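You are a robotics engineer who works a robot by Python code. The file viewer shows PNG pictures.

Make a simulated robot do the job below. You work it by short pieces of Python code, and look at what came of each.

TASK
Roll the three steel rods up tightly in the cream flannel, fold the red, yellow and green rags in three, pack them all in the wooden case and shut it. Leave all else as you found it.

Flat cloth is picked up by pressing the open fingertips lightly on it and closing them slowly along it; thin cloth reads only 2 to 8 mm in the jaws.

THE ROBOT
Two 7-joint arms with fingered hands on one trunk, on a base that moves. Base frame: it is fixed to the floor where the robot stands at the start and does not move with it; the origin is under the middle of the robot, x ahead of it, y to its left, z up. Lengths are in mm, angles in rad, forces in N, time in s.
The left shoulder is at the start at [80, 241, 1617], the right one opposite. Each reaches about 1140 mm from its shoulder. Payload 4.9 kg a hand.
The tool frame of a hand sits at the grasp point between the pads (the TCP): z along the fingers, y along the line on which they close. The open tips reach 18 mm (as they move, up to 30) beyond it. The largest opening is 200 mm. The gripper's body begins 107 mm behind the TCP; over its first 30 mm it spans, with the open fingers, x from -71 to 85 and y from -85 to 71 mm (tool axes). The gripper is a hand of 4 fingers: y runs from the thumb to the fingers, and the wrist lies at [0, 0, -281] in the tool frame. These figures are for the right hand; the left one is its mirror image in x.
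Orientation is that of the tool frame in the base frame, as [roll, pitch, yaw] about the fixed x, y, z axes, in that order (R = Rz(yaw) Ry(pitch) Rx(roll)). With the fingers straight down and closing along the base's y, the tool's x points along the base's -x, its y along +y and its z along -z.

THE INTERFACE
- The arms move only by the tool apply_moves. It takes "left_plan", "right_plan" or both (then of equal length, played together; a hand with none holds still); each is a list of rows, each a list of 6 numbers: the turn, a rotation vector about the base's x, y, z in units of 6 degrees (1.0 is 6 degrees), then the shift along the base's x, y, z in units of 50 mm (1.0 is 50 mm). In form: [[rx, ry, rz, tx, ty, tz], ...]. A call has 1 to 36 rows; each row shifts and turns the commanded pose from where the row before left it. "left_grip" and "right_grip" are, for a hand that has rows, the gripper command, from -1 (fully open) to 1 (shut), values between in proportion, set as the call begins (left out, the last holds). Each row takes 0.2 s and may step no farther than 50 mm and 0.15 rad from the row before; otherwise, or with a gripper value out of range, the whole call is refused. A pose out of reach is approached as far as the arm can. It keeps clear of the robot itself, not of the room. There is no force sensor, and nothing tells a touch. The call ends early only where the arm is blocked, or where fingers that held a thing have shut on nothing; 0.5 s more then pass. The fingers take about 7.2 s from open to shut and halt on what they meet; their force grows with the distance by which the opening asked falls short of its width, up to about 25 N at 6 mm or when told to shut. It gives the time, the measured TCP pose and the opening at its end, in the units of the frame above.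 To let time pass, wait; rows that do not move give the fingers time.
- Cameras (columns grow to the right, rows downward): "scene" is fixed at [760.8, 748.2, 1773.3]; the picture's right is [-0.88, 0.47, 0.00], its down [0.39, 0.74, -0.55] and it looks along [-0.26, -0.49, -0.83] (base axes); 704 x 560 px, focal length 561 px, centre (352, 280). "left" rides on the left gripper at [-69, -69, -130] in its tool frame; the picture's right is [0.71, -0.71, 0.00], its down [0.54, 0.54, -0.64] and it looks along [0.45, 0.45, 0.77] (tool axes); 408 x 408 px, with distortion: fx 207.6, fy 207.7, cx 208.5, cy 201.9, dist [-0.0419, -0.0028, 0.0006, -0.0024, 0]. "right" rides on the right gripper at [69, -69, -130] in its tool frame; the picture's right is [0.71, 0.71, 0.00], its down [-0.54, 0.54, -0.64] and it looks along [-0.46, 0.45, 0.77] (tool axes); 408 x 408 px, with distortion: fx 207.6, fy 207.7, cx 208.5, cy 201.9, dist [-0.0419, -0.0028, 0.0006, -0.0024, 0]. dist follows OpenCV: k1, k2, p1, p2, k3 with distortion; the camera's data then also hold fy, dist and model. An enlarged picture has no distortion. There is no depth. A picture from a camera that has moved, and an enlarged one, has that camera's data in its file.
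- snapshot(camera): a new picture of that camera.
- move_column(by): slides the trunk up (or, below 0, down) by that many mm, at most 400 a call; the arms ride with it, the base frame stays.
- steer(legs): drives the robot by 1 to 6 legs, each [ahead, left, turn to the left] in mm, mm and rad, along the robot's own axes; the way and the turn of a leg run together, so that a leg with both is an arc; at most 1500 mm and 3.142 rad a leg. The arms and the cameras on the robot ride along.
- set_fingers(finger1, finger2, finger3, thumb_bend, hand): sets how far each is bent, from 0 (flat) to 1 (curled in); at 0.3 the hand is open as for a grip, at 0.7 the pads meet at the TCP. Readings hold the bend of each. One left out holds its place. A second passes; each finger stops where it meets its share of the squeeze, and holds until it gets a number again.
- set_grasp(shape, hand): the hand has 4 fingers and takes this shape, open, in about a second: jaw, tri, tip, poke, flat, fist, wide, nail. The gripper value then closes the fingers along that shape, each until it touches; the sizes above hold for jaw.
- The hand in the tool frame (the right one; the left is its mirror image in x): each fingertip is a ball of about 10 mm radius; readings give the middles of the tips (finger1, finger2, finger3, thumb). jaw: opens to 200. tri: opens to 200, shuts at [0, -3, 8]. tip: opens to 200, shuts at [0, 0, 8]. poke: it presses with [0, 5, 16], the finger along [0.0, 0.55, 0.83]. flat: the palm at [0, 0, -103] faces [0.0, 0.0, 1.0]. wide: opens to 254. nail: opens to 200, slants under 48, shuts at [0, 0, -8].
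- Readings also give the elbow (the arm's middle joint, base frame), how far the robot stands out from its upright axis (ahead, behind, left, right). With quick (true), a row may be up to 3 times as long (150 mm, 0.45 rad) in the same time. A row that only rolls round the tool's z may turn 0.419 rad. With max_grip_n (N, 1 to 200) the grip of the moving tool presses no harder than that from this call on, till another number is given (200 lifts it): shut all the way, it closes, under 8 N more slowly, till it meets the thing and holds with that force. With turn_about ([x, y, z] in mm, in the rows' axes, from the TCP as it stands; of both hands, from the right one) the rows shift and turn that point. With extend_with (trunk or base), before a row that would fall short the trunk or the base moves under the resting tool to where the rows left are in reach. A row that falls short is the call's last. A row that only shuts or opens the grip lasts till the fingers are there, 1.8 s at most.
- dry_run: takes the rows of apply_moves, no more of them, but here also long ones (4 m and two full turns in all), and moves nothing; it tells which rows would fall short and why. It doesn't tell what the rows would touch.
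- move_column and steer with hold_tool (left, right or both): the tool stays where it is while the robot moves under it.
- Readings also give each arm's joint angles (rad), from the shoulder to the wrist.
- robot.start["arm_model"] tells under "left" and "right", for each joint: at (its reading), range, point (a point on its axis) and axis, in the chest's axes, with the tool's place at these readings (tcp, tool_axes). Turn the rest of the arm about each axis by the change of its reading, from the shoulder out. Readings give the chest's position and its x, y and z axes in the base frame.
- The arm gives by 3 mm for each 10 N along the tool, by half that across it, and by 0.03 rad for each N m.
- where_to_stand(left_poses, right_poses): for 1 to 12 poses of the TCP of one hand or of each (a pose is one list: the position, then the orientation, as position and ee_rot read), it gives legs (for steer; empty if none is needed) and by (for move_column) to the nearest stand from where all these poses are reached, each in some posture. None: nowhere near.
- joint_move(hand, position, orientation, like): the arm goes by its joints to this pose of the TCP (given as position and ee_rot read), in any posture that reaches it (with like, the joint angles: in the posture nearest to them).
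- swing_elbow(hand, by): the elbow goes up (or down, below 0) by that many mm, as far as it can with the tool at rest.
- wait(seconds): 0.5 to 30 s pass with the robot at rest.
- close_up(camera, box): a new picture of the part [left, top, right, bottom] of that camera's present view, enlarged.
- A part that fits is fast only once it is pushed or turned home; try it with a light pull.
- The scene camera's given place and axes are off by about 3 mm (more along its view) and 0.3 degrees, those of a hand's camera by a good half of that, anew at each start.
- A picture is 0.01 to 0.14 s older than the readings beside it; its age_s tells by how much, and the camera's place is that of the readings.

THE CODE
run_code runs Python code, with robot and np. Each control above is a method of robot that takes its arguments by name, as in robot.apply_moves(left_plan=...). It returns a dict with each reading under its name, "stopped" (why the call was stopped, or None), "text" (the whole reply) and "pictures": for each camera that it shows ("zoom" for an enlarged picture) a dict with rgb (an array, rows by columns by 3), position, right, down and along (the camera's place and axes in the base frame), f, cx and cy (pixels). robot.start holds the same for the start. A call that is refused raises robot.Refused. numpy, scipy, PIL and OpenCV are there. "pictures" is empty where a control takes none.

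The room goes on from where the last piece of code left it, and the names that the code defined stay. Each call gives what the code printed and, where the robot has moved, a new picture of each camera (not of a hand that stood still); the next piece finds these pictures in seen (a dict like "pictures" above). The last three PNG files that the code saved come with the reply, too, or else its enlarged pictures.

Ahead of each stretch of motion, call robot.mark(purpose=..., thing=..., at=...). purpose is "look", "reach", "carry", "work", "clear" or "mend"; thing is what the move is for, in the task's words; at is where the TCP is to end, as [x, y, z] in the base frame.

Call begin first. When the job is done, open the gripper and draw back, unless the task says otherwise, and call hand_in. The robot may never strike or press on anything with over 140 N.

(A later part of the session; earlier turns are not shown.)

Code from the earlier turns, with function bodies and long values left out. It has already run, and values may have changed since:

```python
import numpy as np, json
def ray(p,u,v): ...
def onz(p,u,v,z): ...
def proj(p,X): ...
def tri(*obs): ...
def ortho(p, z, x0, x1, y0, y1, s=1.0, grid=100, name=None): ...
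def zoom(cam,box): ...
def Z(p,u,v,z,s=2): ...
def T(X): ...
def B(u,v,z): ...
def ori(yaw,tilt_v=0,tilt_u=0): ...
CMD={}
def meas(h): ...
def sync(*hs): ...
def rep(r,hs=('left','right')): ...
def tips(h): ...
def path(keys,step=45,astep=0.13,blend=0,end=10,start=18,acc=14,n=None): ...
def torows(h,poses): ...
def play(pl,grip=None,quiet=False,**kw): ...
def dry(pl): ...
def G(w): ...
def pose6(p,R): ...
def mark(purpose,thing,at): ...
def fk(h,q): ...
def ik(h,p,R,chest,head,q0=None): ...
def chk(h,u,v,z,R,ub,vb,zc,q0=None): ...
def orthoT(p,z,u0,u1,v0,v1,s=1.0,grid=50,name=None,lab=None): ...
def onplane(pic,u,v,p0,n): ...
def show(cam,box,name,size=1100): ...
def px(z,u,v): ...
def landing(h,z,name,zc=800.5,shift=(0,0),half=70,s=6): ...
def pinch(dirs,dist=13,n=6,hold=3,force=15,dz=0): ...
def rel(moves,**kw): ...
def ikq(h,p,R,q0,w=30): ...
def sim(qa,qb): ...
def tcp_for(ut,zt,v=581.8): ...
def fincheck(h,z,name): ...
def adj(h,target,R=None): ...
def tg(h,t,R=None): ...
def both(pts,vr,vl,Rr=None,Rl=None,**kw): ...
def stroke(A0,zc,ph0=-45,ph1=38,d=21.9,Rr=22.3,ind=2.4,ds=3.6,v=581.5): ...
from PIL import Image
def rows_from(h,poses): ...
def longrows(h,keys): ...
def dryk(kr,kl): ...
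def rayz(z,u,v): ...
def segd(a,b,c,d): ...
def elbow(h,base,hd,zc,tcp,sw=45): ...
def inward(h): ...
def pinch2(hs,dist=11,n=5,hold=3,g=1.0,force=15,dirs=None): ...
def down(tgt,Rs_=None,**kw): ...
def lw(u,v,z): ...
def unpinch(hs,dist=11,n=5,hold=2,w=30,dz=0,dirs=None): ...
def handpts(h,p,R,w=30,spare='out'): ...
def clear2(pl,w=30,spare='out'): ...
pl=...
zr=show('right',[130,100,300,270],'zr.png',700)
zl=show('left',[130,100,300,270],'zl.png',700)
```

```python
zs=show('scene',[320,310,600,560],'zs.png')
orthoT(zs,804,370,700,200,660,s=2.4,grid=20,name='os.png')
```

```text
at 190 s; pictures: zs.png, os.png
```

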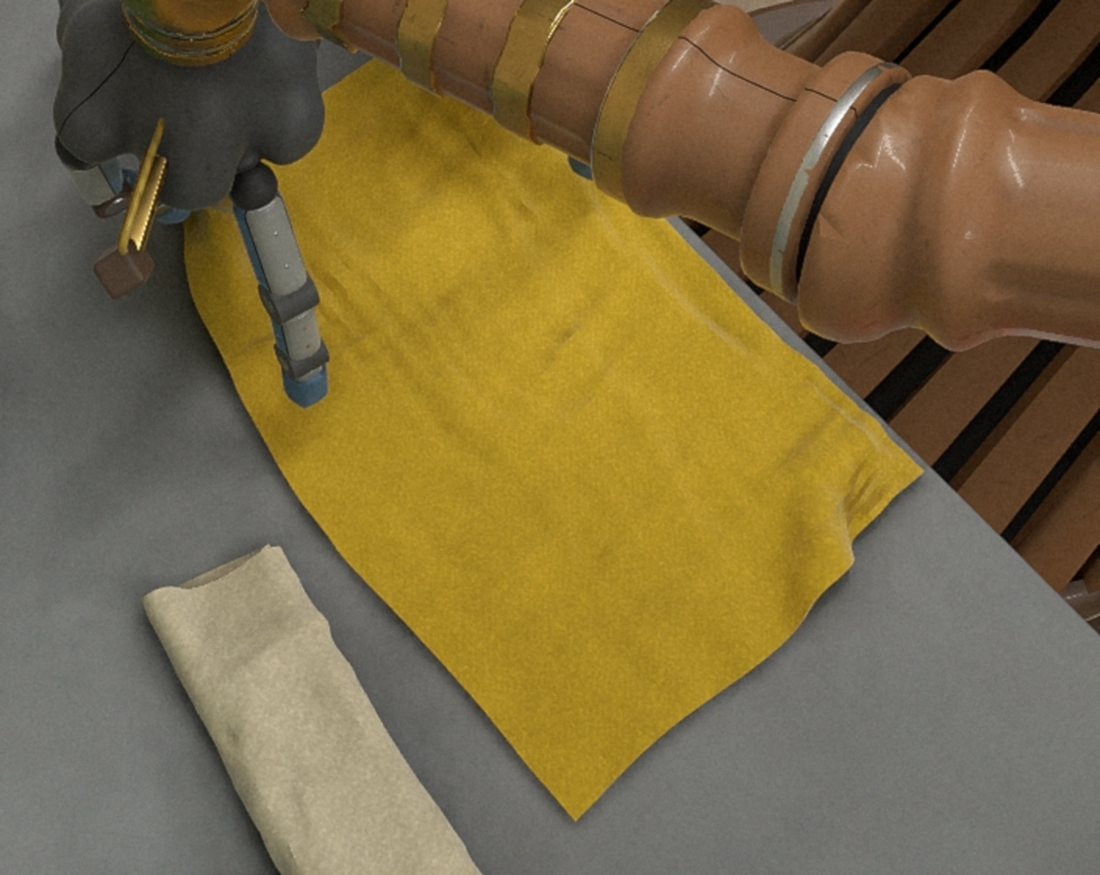

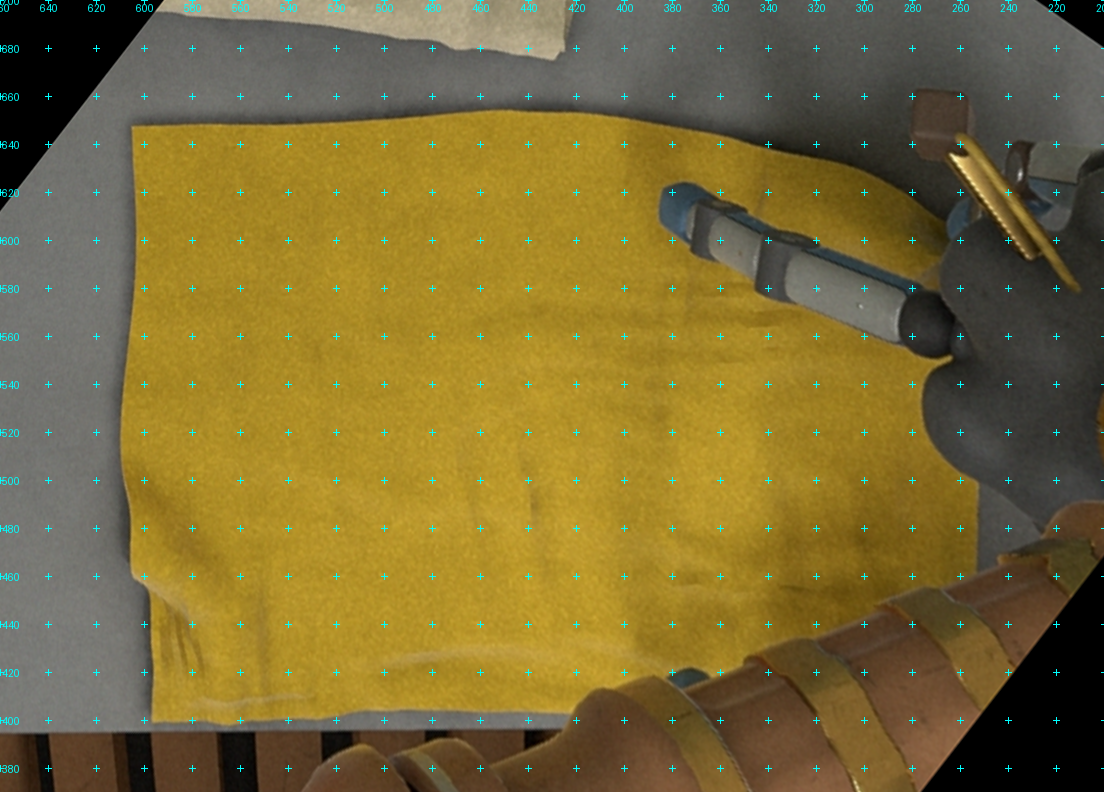

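```python
arc=[(295,880),(345,902),(395,893),(440,858),(461,838),(468,830)]
def yw(a,b,i,n): return ori(a+(b-a)*min(1,(i+1)/(n-1)))
ks={'right':[adj('right',(441.5,v,z),yw(-84.5,-90,i,6)) for i,(v,z) in enumerate(arc)],
    'left':[adj('left',(609.5,v+3,z),yw(-278,-270,i,6)) for i,(v,z) in enumerate(arc)]}
pl=path(ks,step=24,blend=25,end=5); print(len(pl['right']),clear2(pl,0,'in'))
r=play(pl)
zs=show('scene',[320,310,600,560],'zs.png')
orthoT(zs,804,370,700,200,660,s=2.4,grid=20,name='os.png')
```

```text
12 [27, 27, 27, 27, 27, 27, 26, 26, 26, 26, 26, 26]
right t=193.1 T [441.  469.4 829.6] err [-0.6  1.5 -0.2] rot err 0.1 w 0.0 tip bend [0.26, 0.69, 0.26, 0.7] q [1.185, 0.422, -2.093, 1.972, 0.365, -1.738, 1.011]
left t=193.1 T [608.9 471.9 830.1] err [ 0.6 -0.4  0.6] rot err 0.4 w 0.0 tip bend [0.26, 0.7, 0.26, 0.7] q [0.363, 0.995, -1.85, 1.51, 0.979, -1.306, -1.827]
at 193 s; pictures: scene, right, left, zs.png, os.png
```

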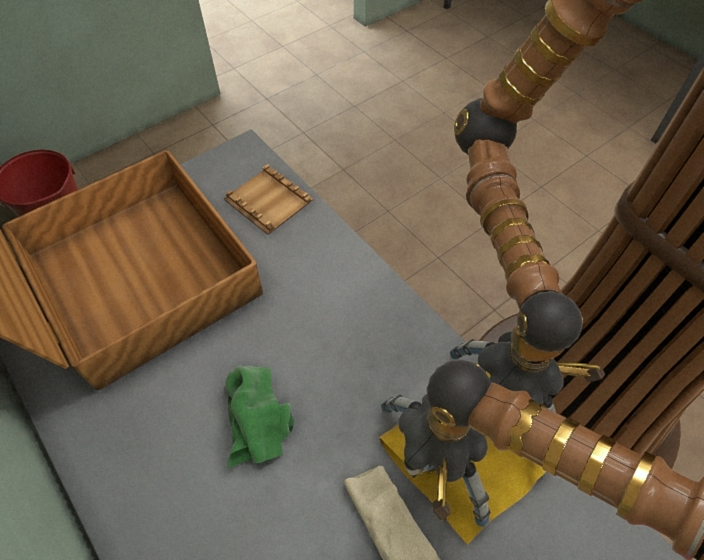

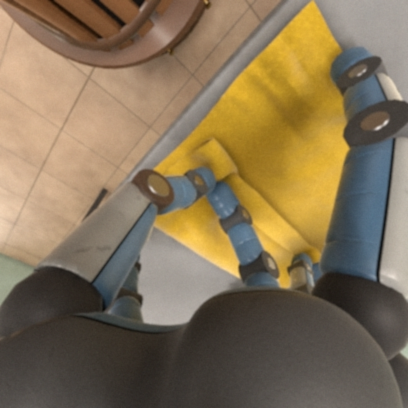

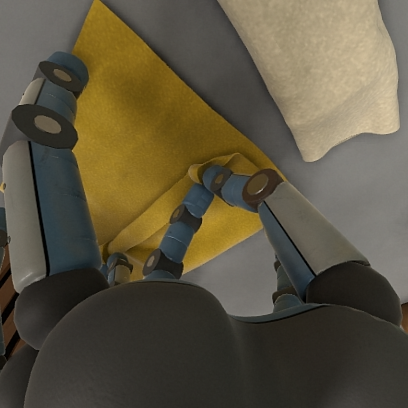

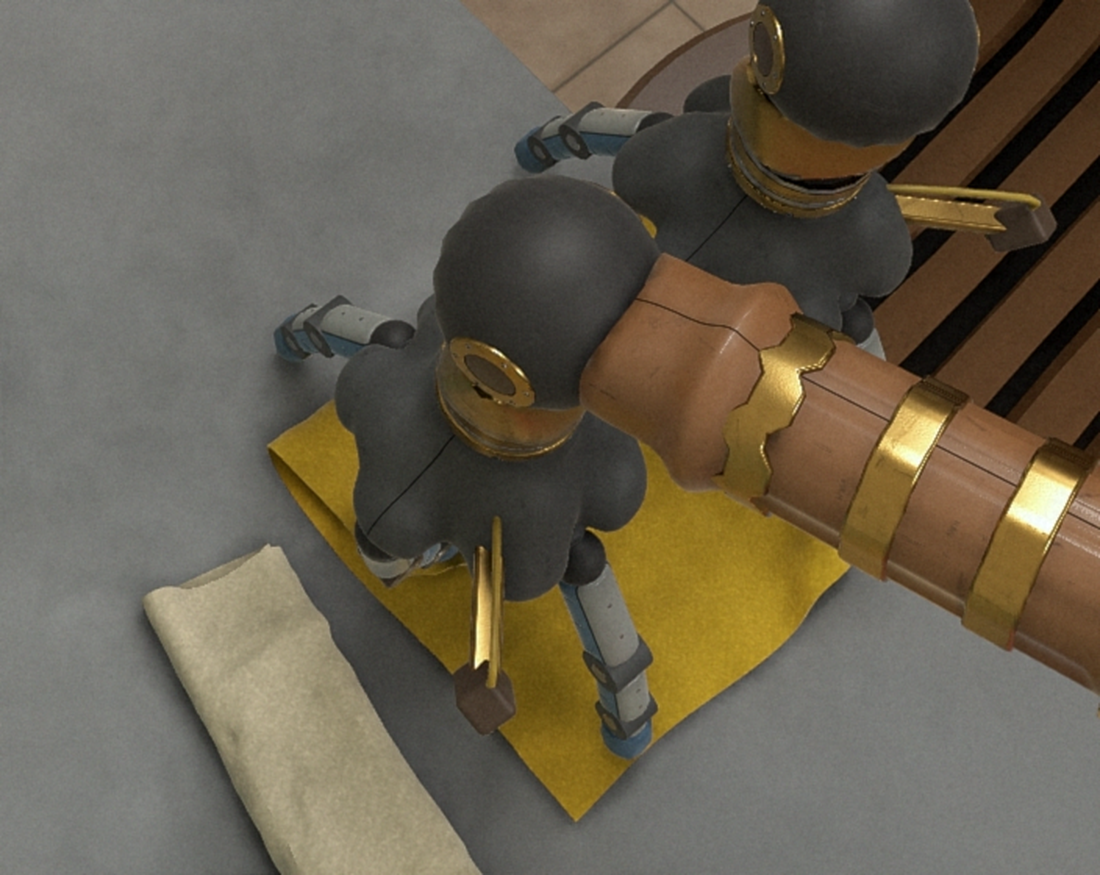

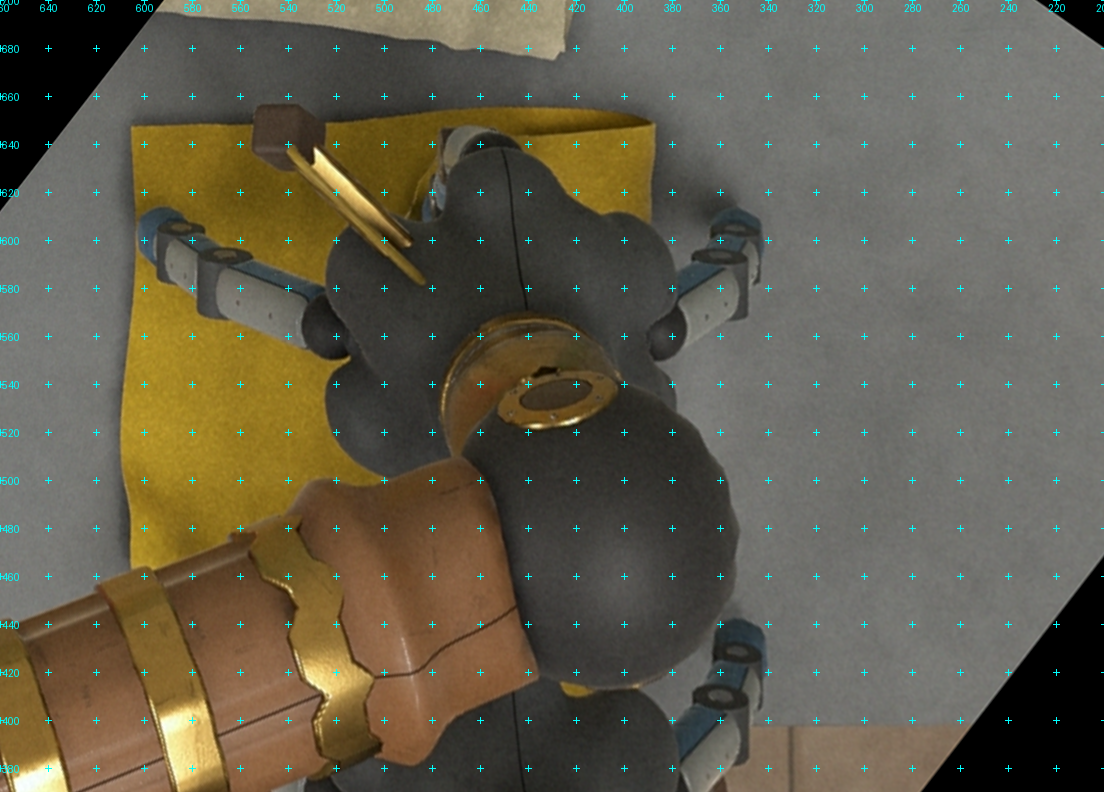

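```python
zr=show('right',[130,90,340,300],'zr.png'); zl=show('left',[90,100,300,310],'zl.png')
a=orthoT(zoom('right',[100,0,408,300]),806,380,680,350,630,s=2,grid=20,name='a.png')
b=orthoT(zoom('left',[0,0,308,300]),806,380,680,350,630,s=2,grid=20,name='b.png')
A=Image.open('a.png');Bb=Image.open('b.png');C=Image.new('RGB',(A.width*2,A.height));C.paste(A,(0,0));C.paste(Bb,(A.width,0));C.save('c.png')
Image.open('zr.png').save('zr2.png');Image.open('zl.png').save('zl2.png')
```

```text
at 193 s; pictures: c.png, zr2.png, zl2.png
```

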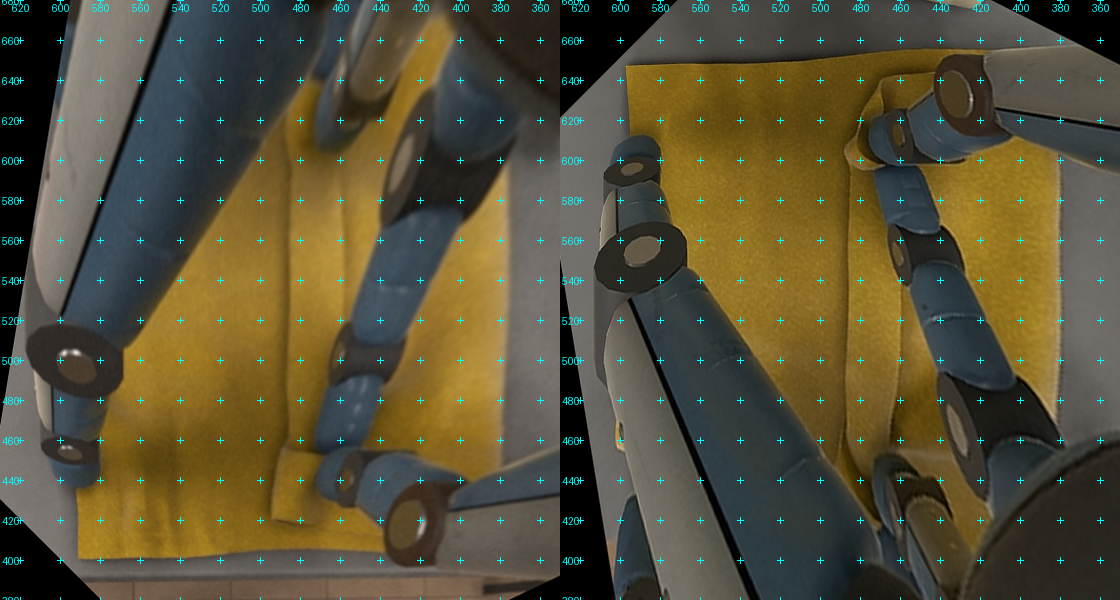

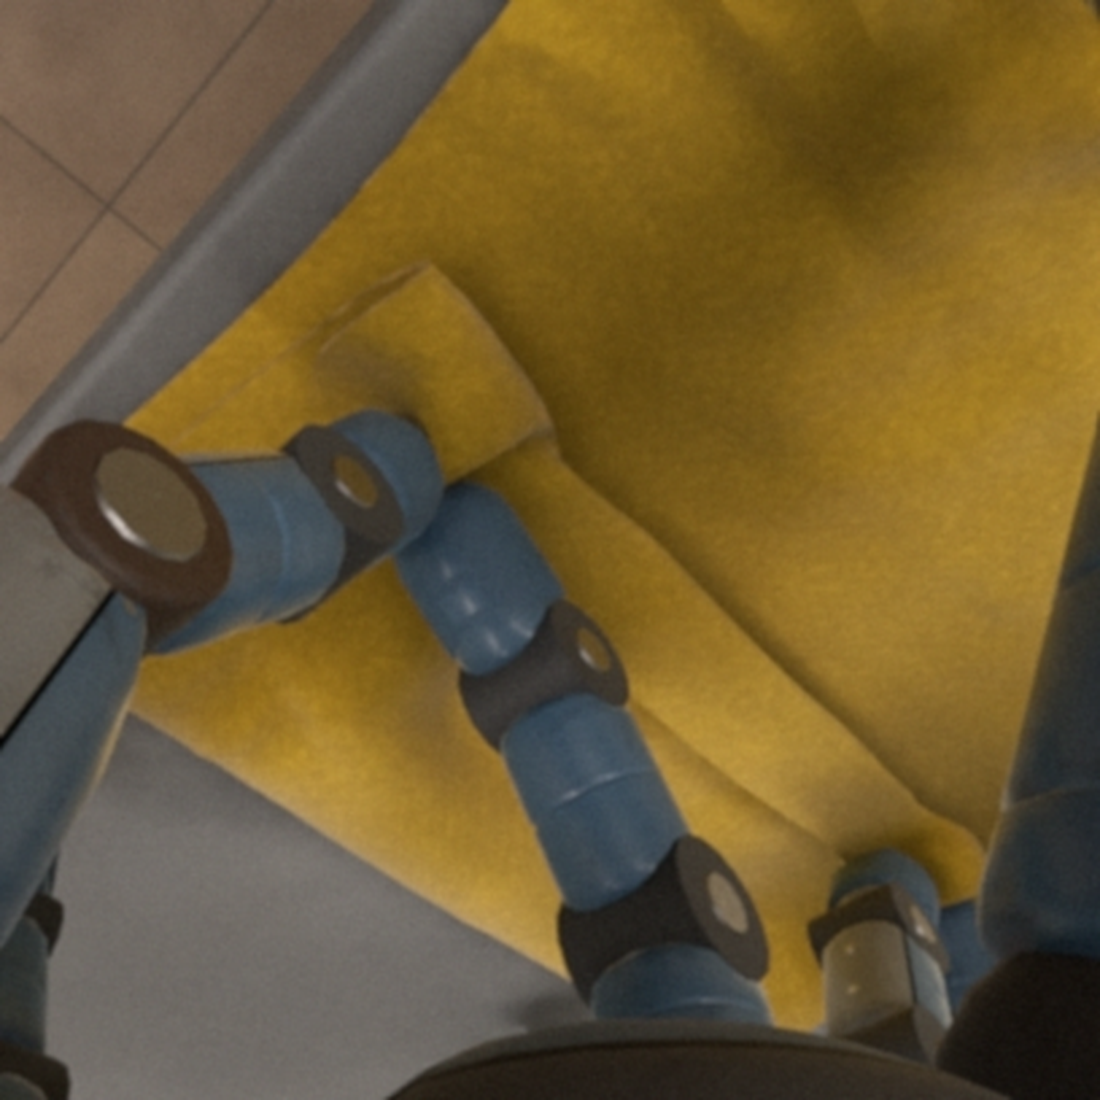

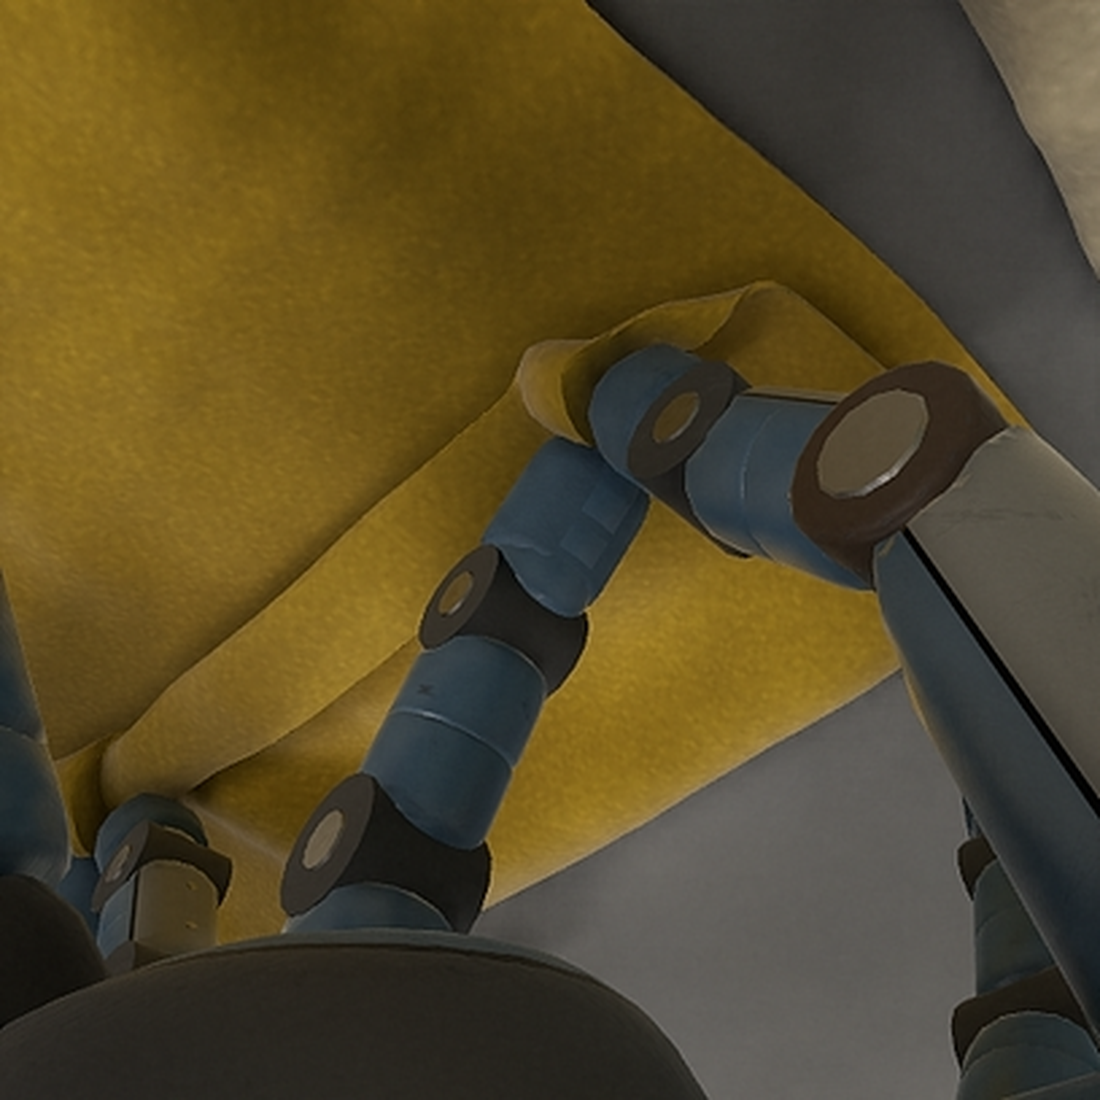

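```python
arc=[(456,895),(455,985),(480,1040),(545,974),(613,905)]
ks={'right':[adj('right',(441,v,z)) for v,z in arc],'left':[adj('left',(609,v+3,z)) for v,z in arc]}
pl=path(ks,step=30,blend=12,end=8); print(len(pl['right'])); d=dry(pl)
for a in pl['right']: print(T(a[0]))
```

```text
15
every row is in reach
left fingertips at the last pose, as now bent (base frame): [[474.0, 826.0, 899.0], [484.0, 708.0, 896.0], [514.0, 598.0, 899.0], [501.0, 713.0, 896.0]]
right fingertips at the last pose, as now bent (base frame): [[309.0, 793.0, 899.0], [341.0, 681.0, 897.0], [349.0, 565.0, 900.0], [325.0, 679.0, 897.0]]
[441.6 464.4 847.4]
[441.6 458.4 876.7]
[441.6 454.6 906.2]
[441.6 454.1 936.1]
[441.6 453.9 966. ]
[441.6 458.5 994.8]
[ 441.6  470.4 1021.8]
[ 441.6  486.  1030.8]
[ 441.6  506.6 1011.7]
[441.6 527.6 990.4]
[441.6 548.6 969.1]
[441.6 569.6 947.8]
[441.6 590.5 926.5]
[441.6 605.9 910.9]
[441.6 611.5 905.2]
at 193 s; pictures: scene
```

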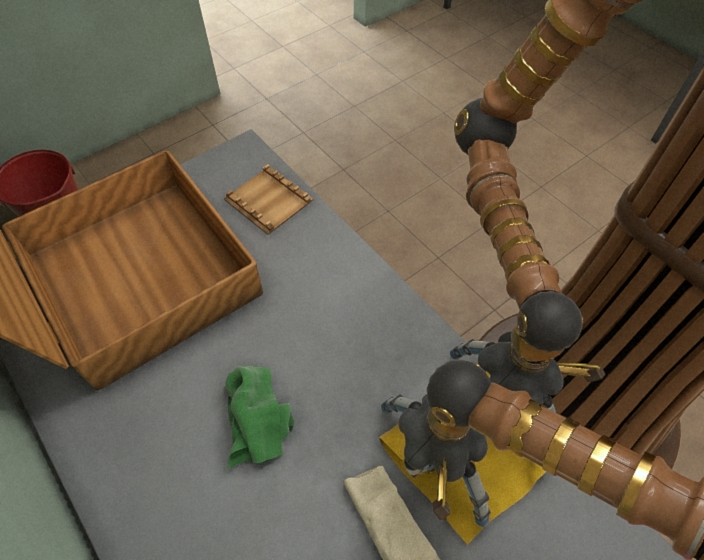

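```python
mark('work','yellow rag: lay the middle third over the left third',B(441,613,905))
r=play(pl)
zs=show('scene',[370,370,610,560],'zs.png')
orthoT(zs,804,370,700,380,700,s=3,grid=20,name='os.png')
print(T(np.array(r['left_elbow'])),T(np.array(r['right_elbow'])))
```

```text
right t=197.1 T [441.5 612.5 905.6] err [-0.   0.9  0.4] rot err 0.1 w 0.0 tip bend [0.26, 0.69, 0.26, 0.7] q [0.339, 0.827, -1.791, 1.904, 0.799, -1.641, 1.623]
left t=197.1 T [609.4 616.  905.4] err [ 1.  -0.4  1. ] rot err 0.4 w 0.0 tip bend [0.26, 0.7, 0.26, 0.7] q [0.723, 1.112, -1.913, 1.812, 1.025, -1.384, -1.918]
[ 432.2  979.2 1287. ] [ 428.4  197.1 1188. ]
at 197 s; pictures: scene, right, left, zs.png, os.png
```

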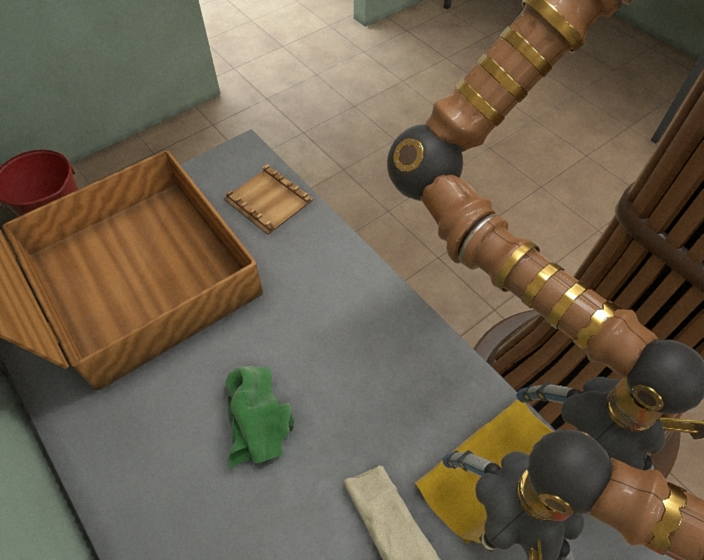

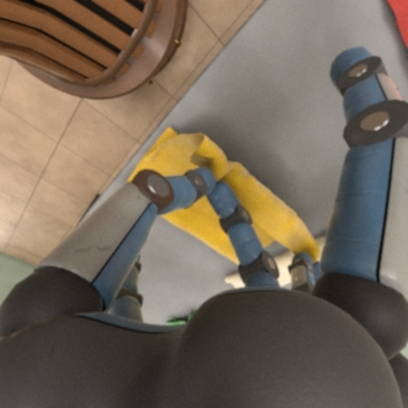

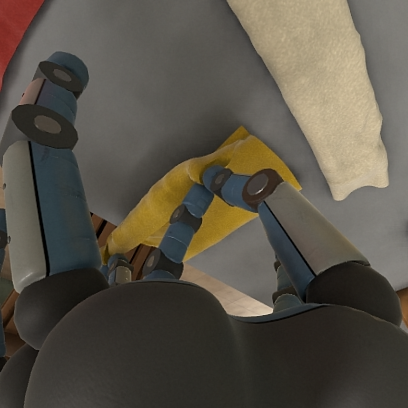

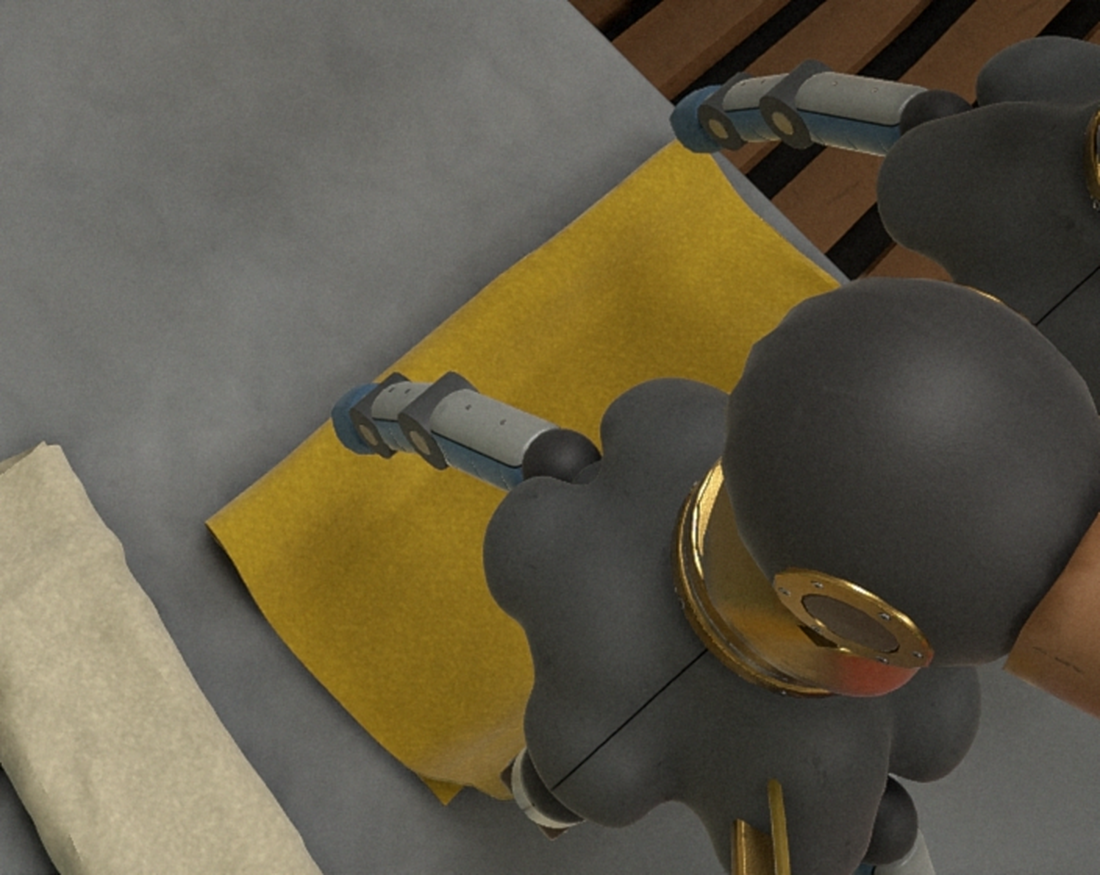

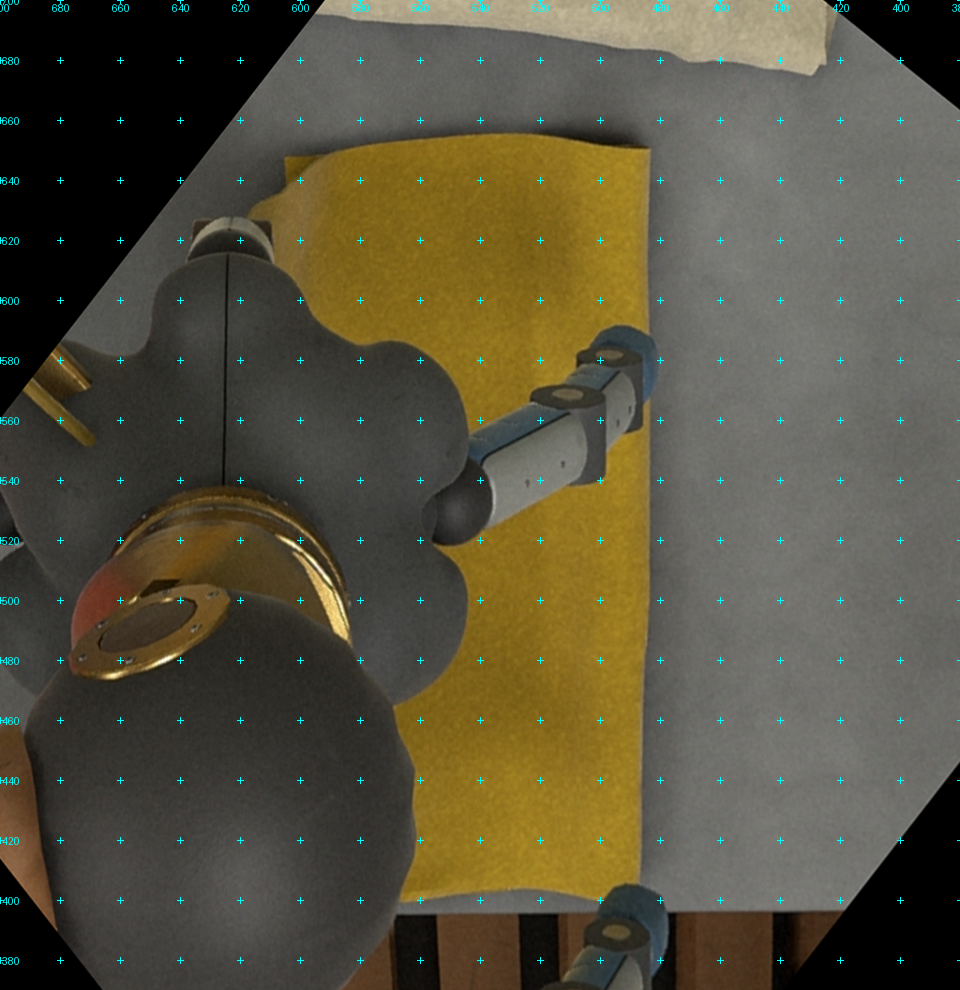

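```python
arc=[(560,868),(515,840),(489,828)]
ks={'right':[adj('right',(441,v+1,z)) for v,z in arc],'left':[adj('left',(609,v-1,z)) for v,z in arc]}
mark('work','yellow rag: lay the last third back on top',B(441,490,828))
r=play(path(ks,step=24,blend=15,end=6))
zs=show('scene',[370,370,610,560],'zs.png')
a=orthoT(zoom('right',[100,0,408,300]),806,380,680,430,650,s=2.5,grid=20,name='a.png')
b=orthoT(zoom('left',[0,0,308,300]),806,380,680,430,650,s=2.5,grid=20,name='b.png')
def side(names,out):
    I=[Image.open(n) for n in names];C=Image.new('RGB',(sum(i.width for i in I),max(i.height for i in I)));x=0
    for i in I: C.paste(i,(x,0));x+=i.width
    C.save(out)
side(['a.png','b.png'],'c.png')
orthoT(zs,806,370,700,380,700,s=3,grid=20,name='os.png')
Image.open('zs.png').save('zs2.png')
```

```text
right t=199.9 T [440.5 489.7 827.5] err [-0.6  0.7 -0.1] rot err 0.1 w 0.0 tip bend [0.26, 0.69, 0.26, 0.7] q [0.684, 0.869, -2.105, 1.946, 0.719, -1.445, 1.518]
left t=199.9 T [608.5 488.7 828.4] err [0.5 0.2 1.4] rot err 0.4 w 0.0 tip bend [0.26, 0.7, 0.26, 0.7] q [0.414, 0.977, -1.854, 1.538, 0.956, -1.314, -1.848]
at 200 s; pictures: scene, right, left, c.png, os.png, zs2.png
```

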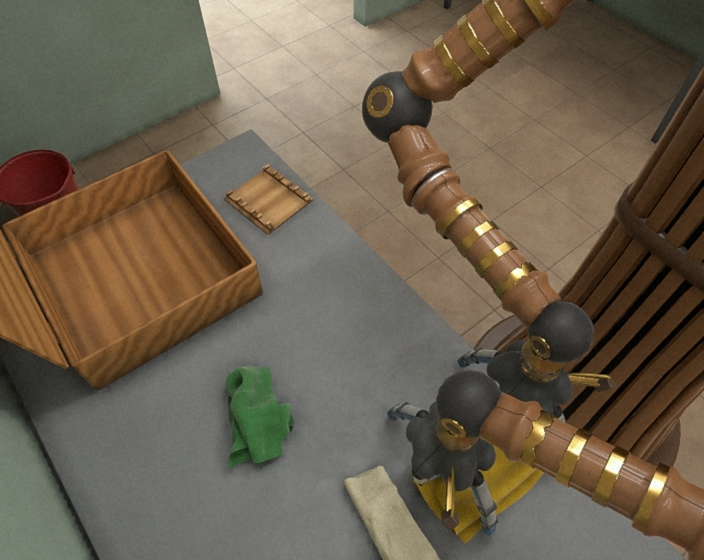

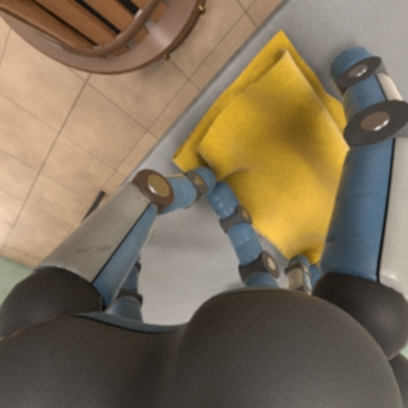

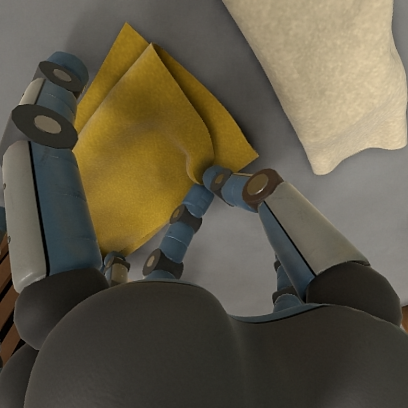

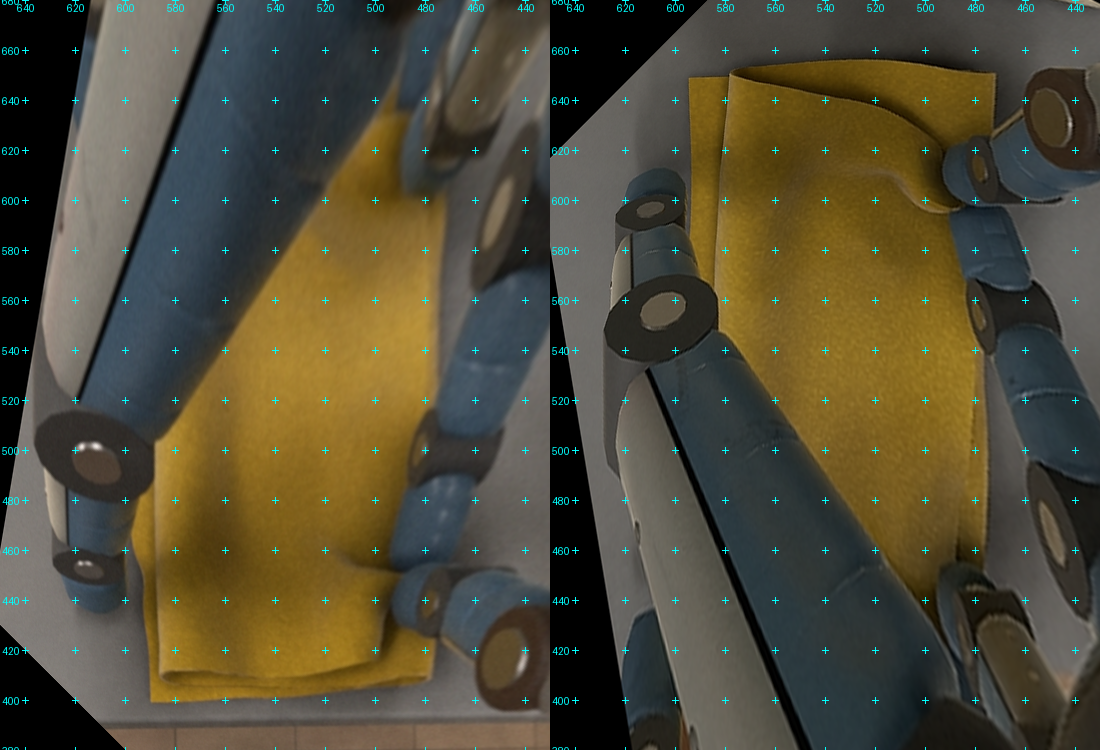

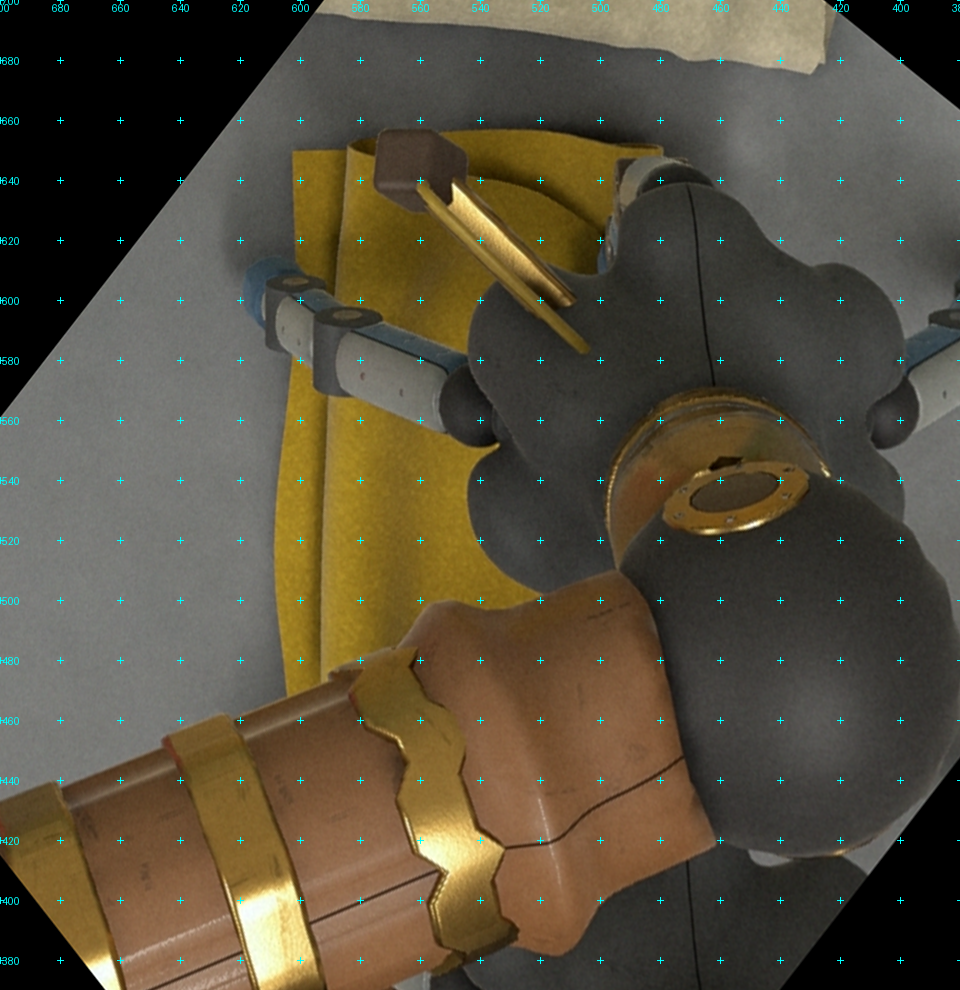

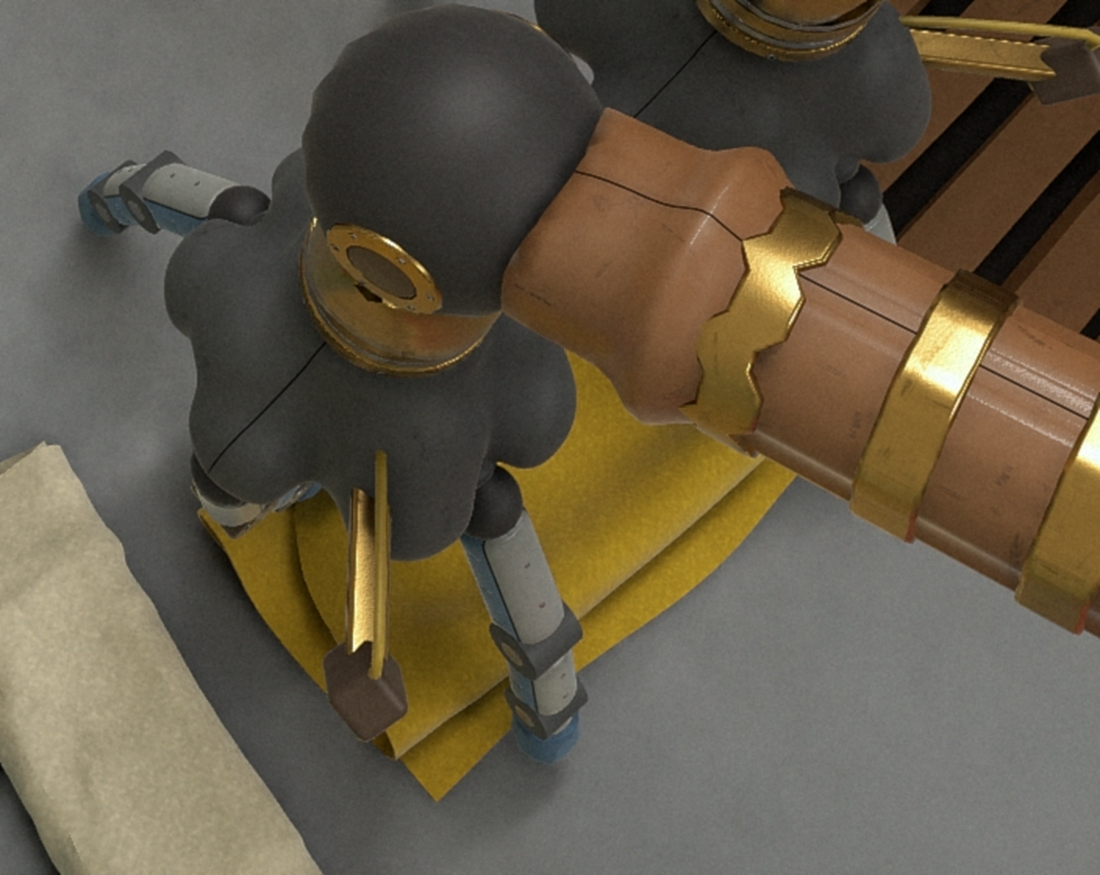

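```python
mark('clear','yellow rag: let go',B(431,489,880))
r=down({'right':(440.5,489.5,821.5),'left':(608.5,488,821.5)},n=2)
r=unpinch(('right','left'),dist=10,hold=3,w=32)
r=play(rel({'right':[(0,0,55)],'left':[(0,0,55)]}))
a=orthoT(zoom('right',[100,0,408,300]),806,380,680,430,650,s=2.5,grid=20,name='a.png')
b=orthoT(zoom('left',[0,0,308,300]),806,380,680,430,650,s=2.5,grid=20,name='b.png')
side(['a.png','b.png'],'c.png')
zr=show('right',[130,60,370,300],'zr.png'); zl=show('left',[60,60,300,300],'zl.png')
```

```text
right t=200.8 T [440.4 489.7 822.5] err [-0.7  0.9  0.9] rot err 0.1 w 0.0 tip bend [0.26, 0.69, 0.26, 0.7] q [0.684, 0.864, -2.11, 1.936, 0.714, -1.436, 1.513]
left t=200.8 T [608.5 487.1 821.8] err [ 0.5 -0.6  1.7] rot err 0.3 w 0.0 tip bend [0.26, 0.7, 0.26, 0.7] q [0.407, 0.97, -1.854, 1.518, 0.953, -1.306, -1.855]
right t=203.0 T [430.3 489.6 821.6] err [-0.8  0.7  0. ] rot err 0.1 w 28.2 tip bend [0.17, 0.68, 0.18, 0.64] q [0.693, 0.859, -2.128, 1.951, 0.7, -1.442, 1.529]
left t=203.0 T [618.5 487.1 821. ] err [ 0.5 -0.6  0.9] rot err 0.3 w 29.8 tip bend [0.0, 0.65, 0.0, 0.64] q [0.394, 0.974, -1.841, 1.492, 0.962, -1.299, -1.874]
right t=204.5 T [430.8 489.6 876.8] err [-0.3  0.8  0.2] rot err 0.1 w 30.8 tip bend [0.0, 0.64, 0.0, 0.64] q [0.691, 0.899, -2.068, 2.061, 0.754, -1.534, 1.56]
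left t=204.5 T [619.2 486.9 876.1] err [ 1.1 -0.9  1. ] rot err 0.4 w 30.8 tip bend [0.0, 0.64, 0.0, 0.64] q [0.419, 1.033, -1.815, 1.6, 1.005, -1.374, -1.834]
at 205 s; pictures: scene, right, left, c.png, zr.png, zl.png
```

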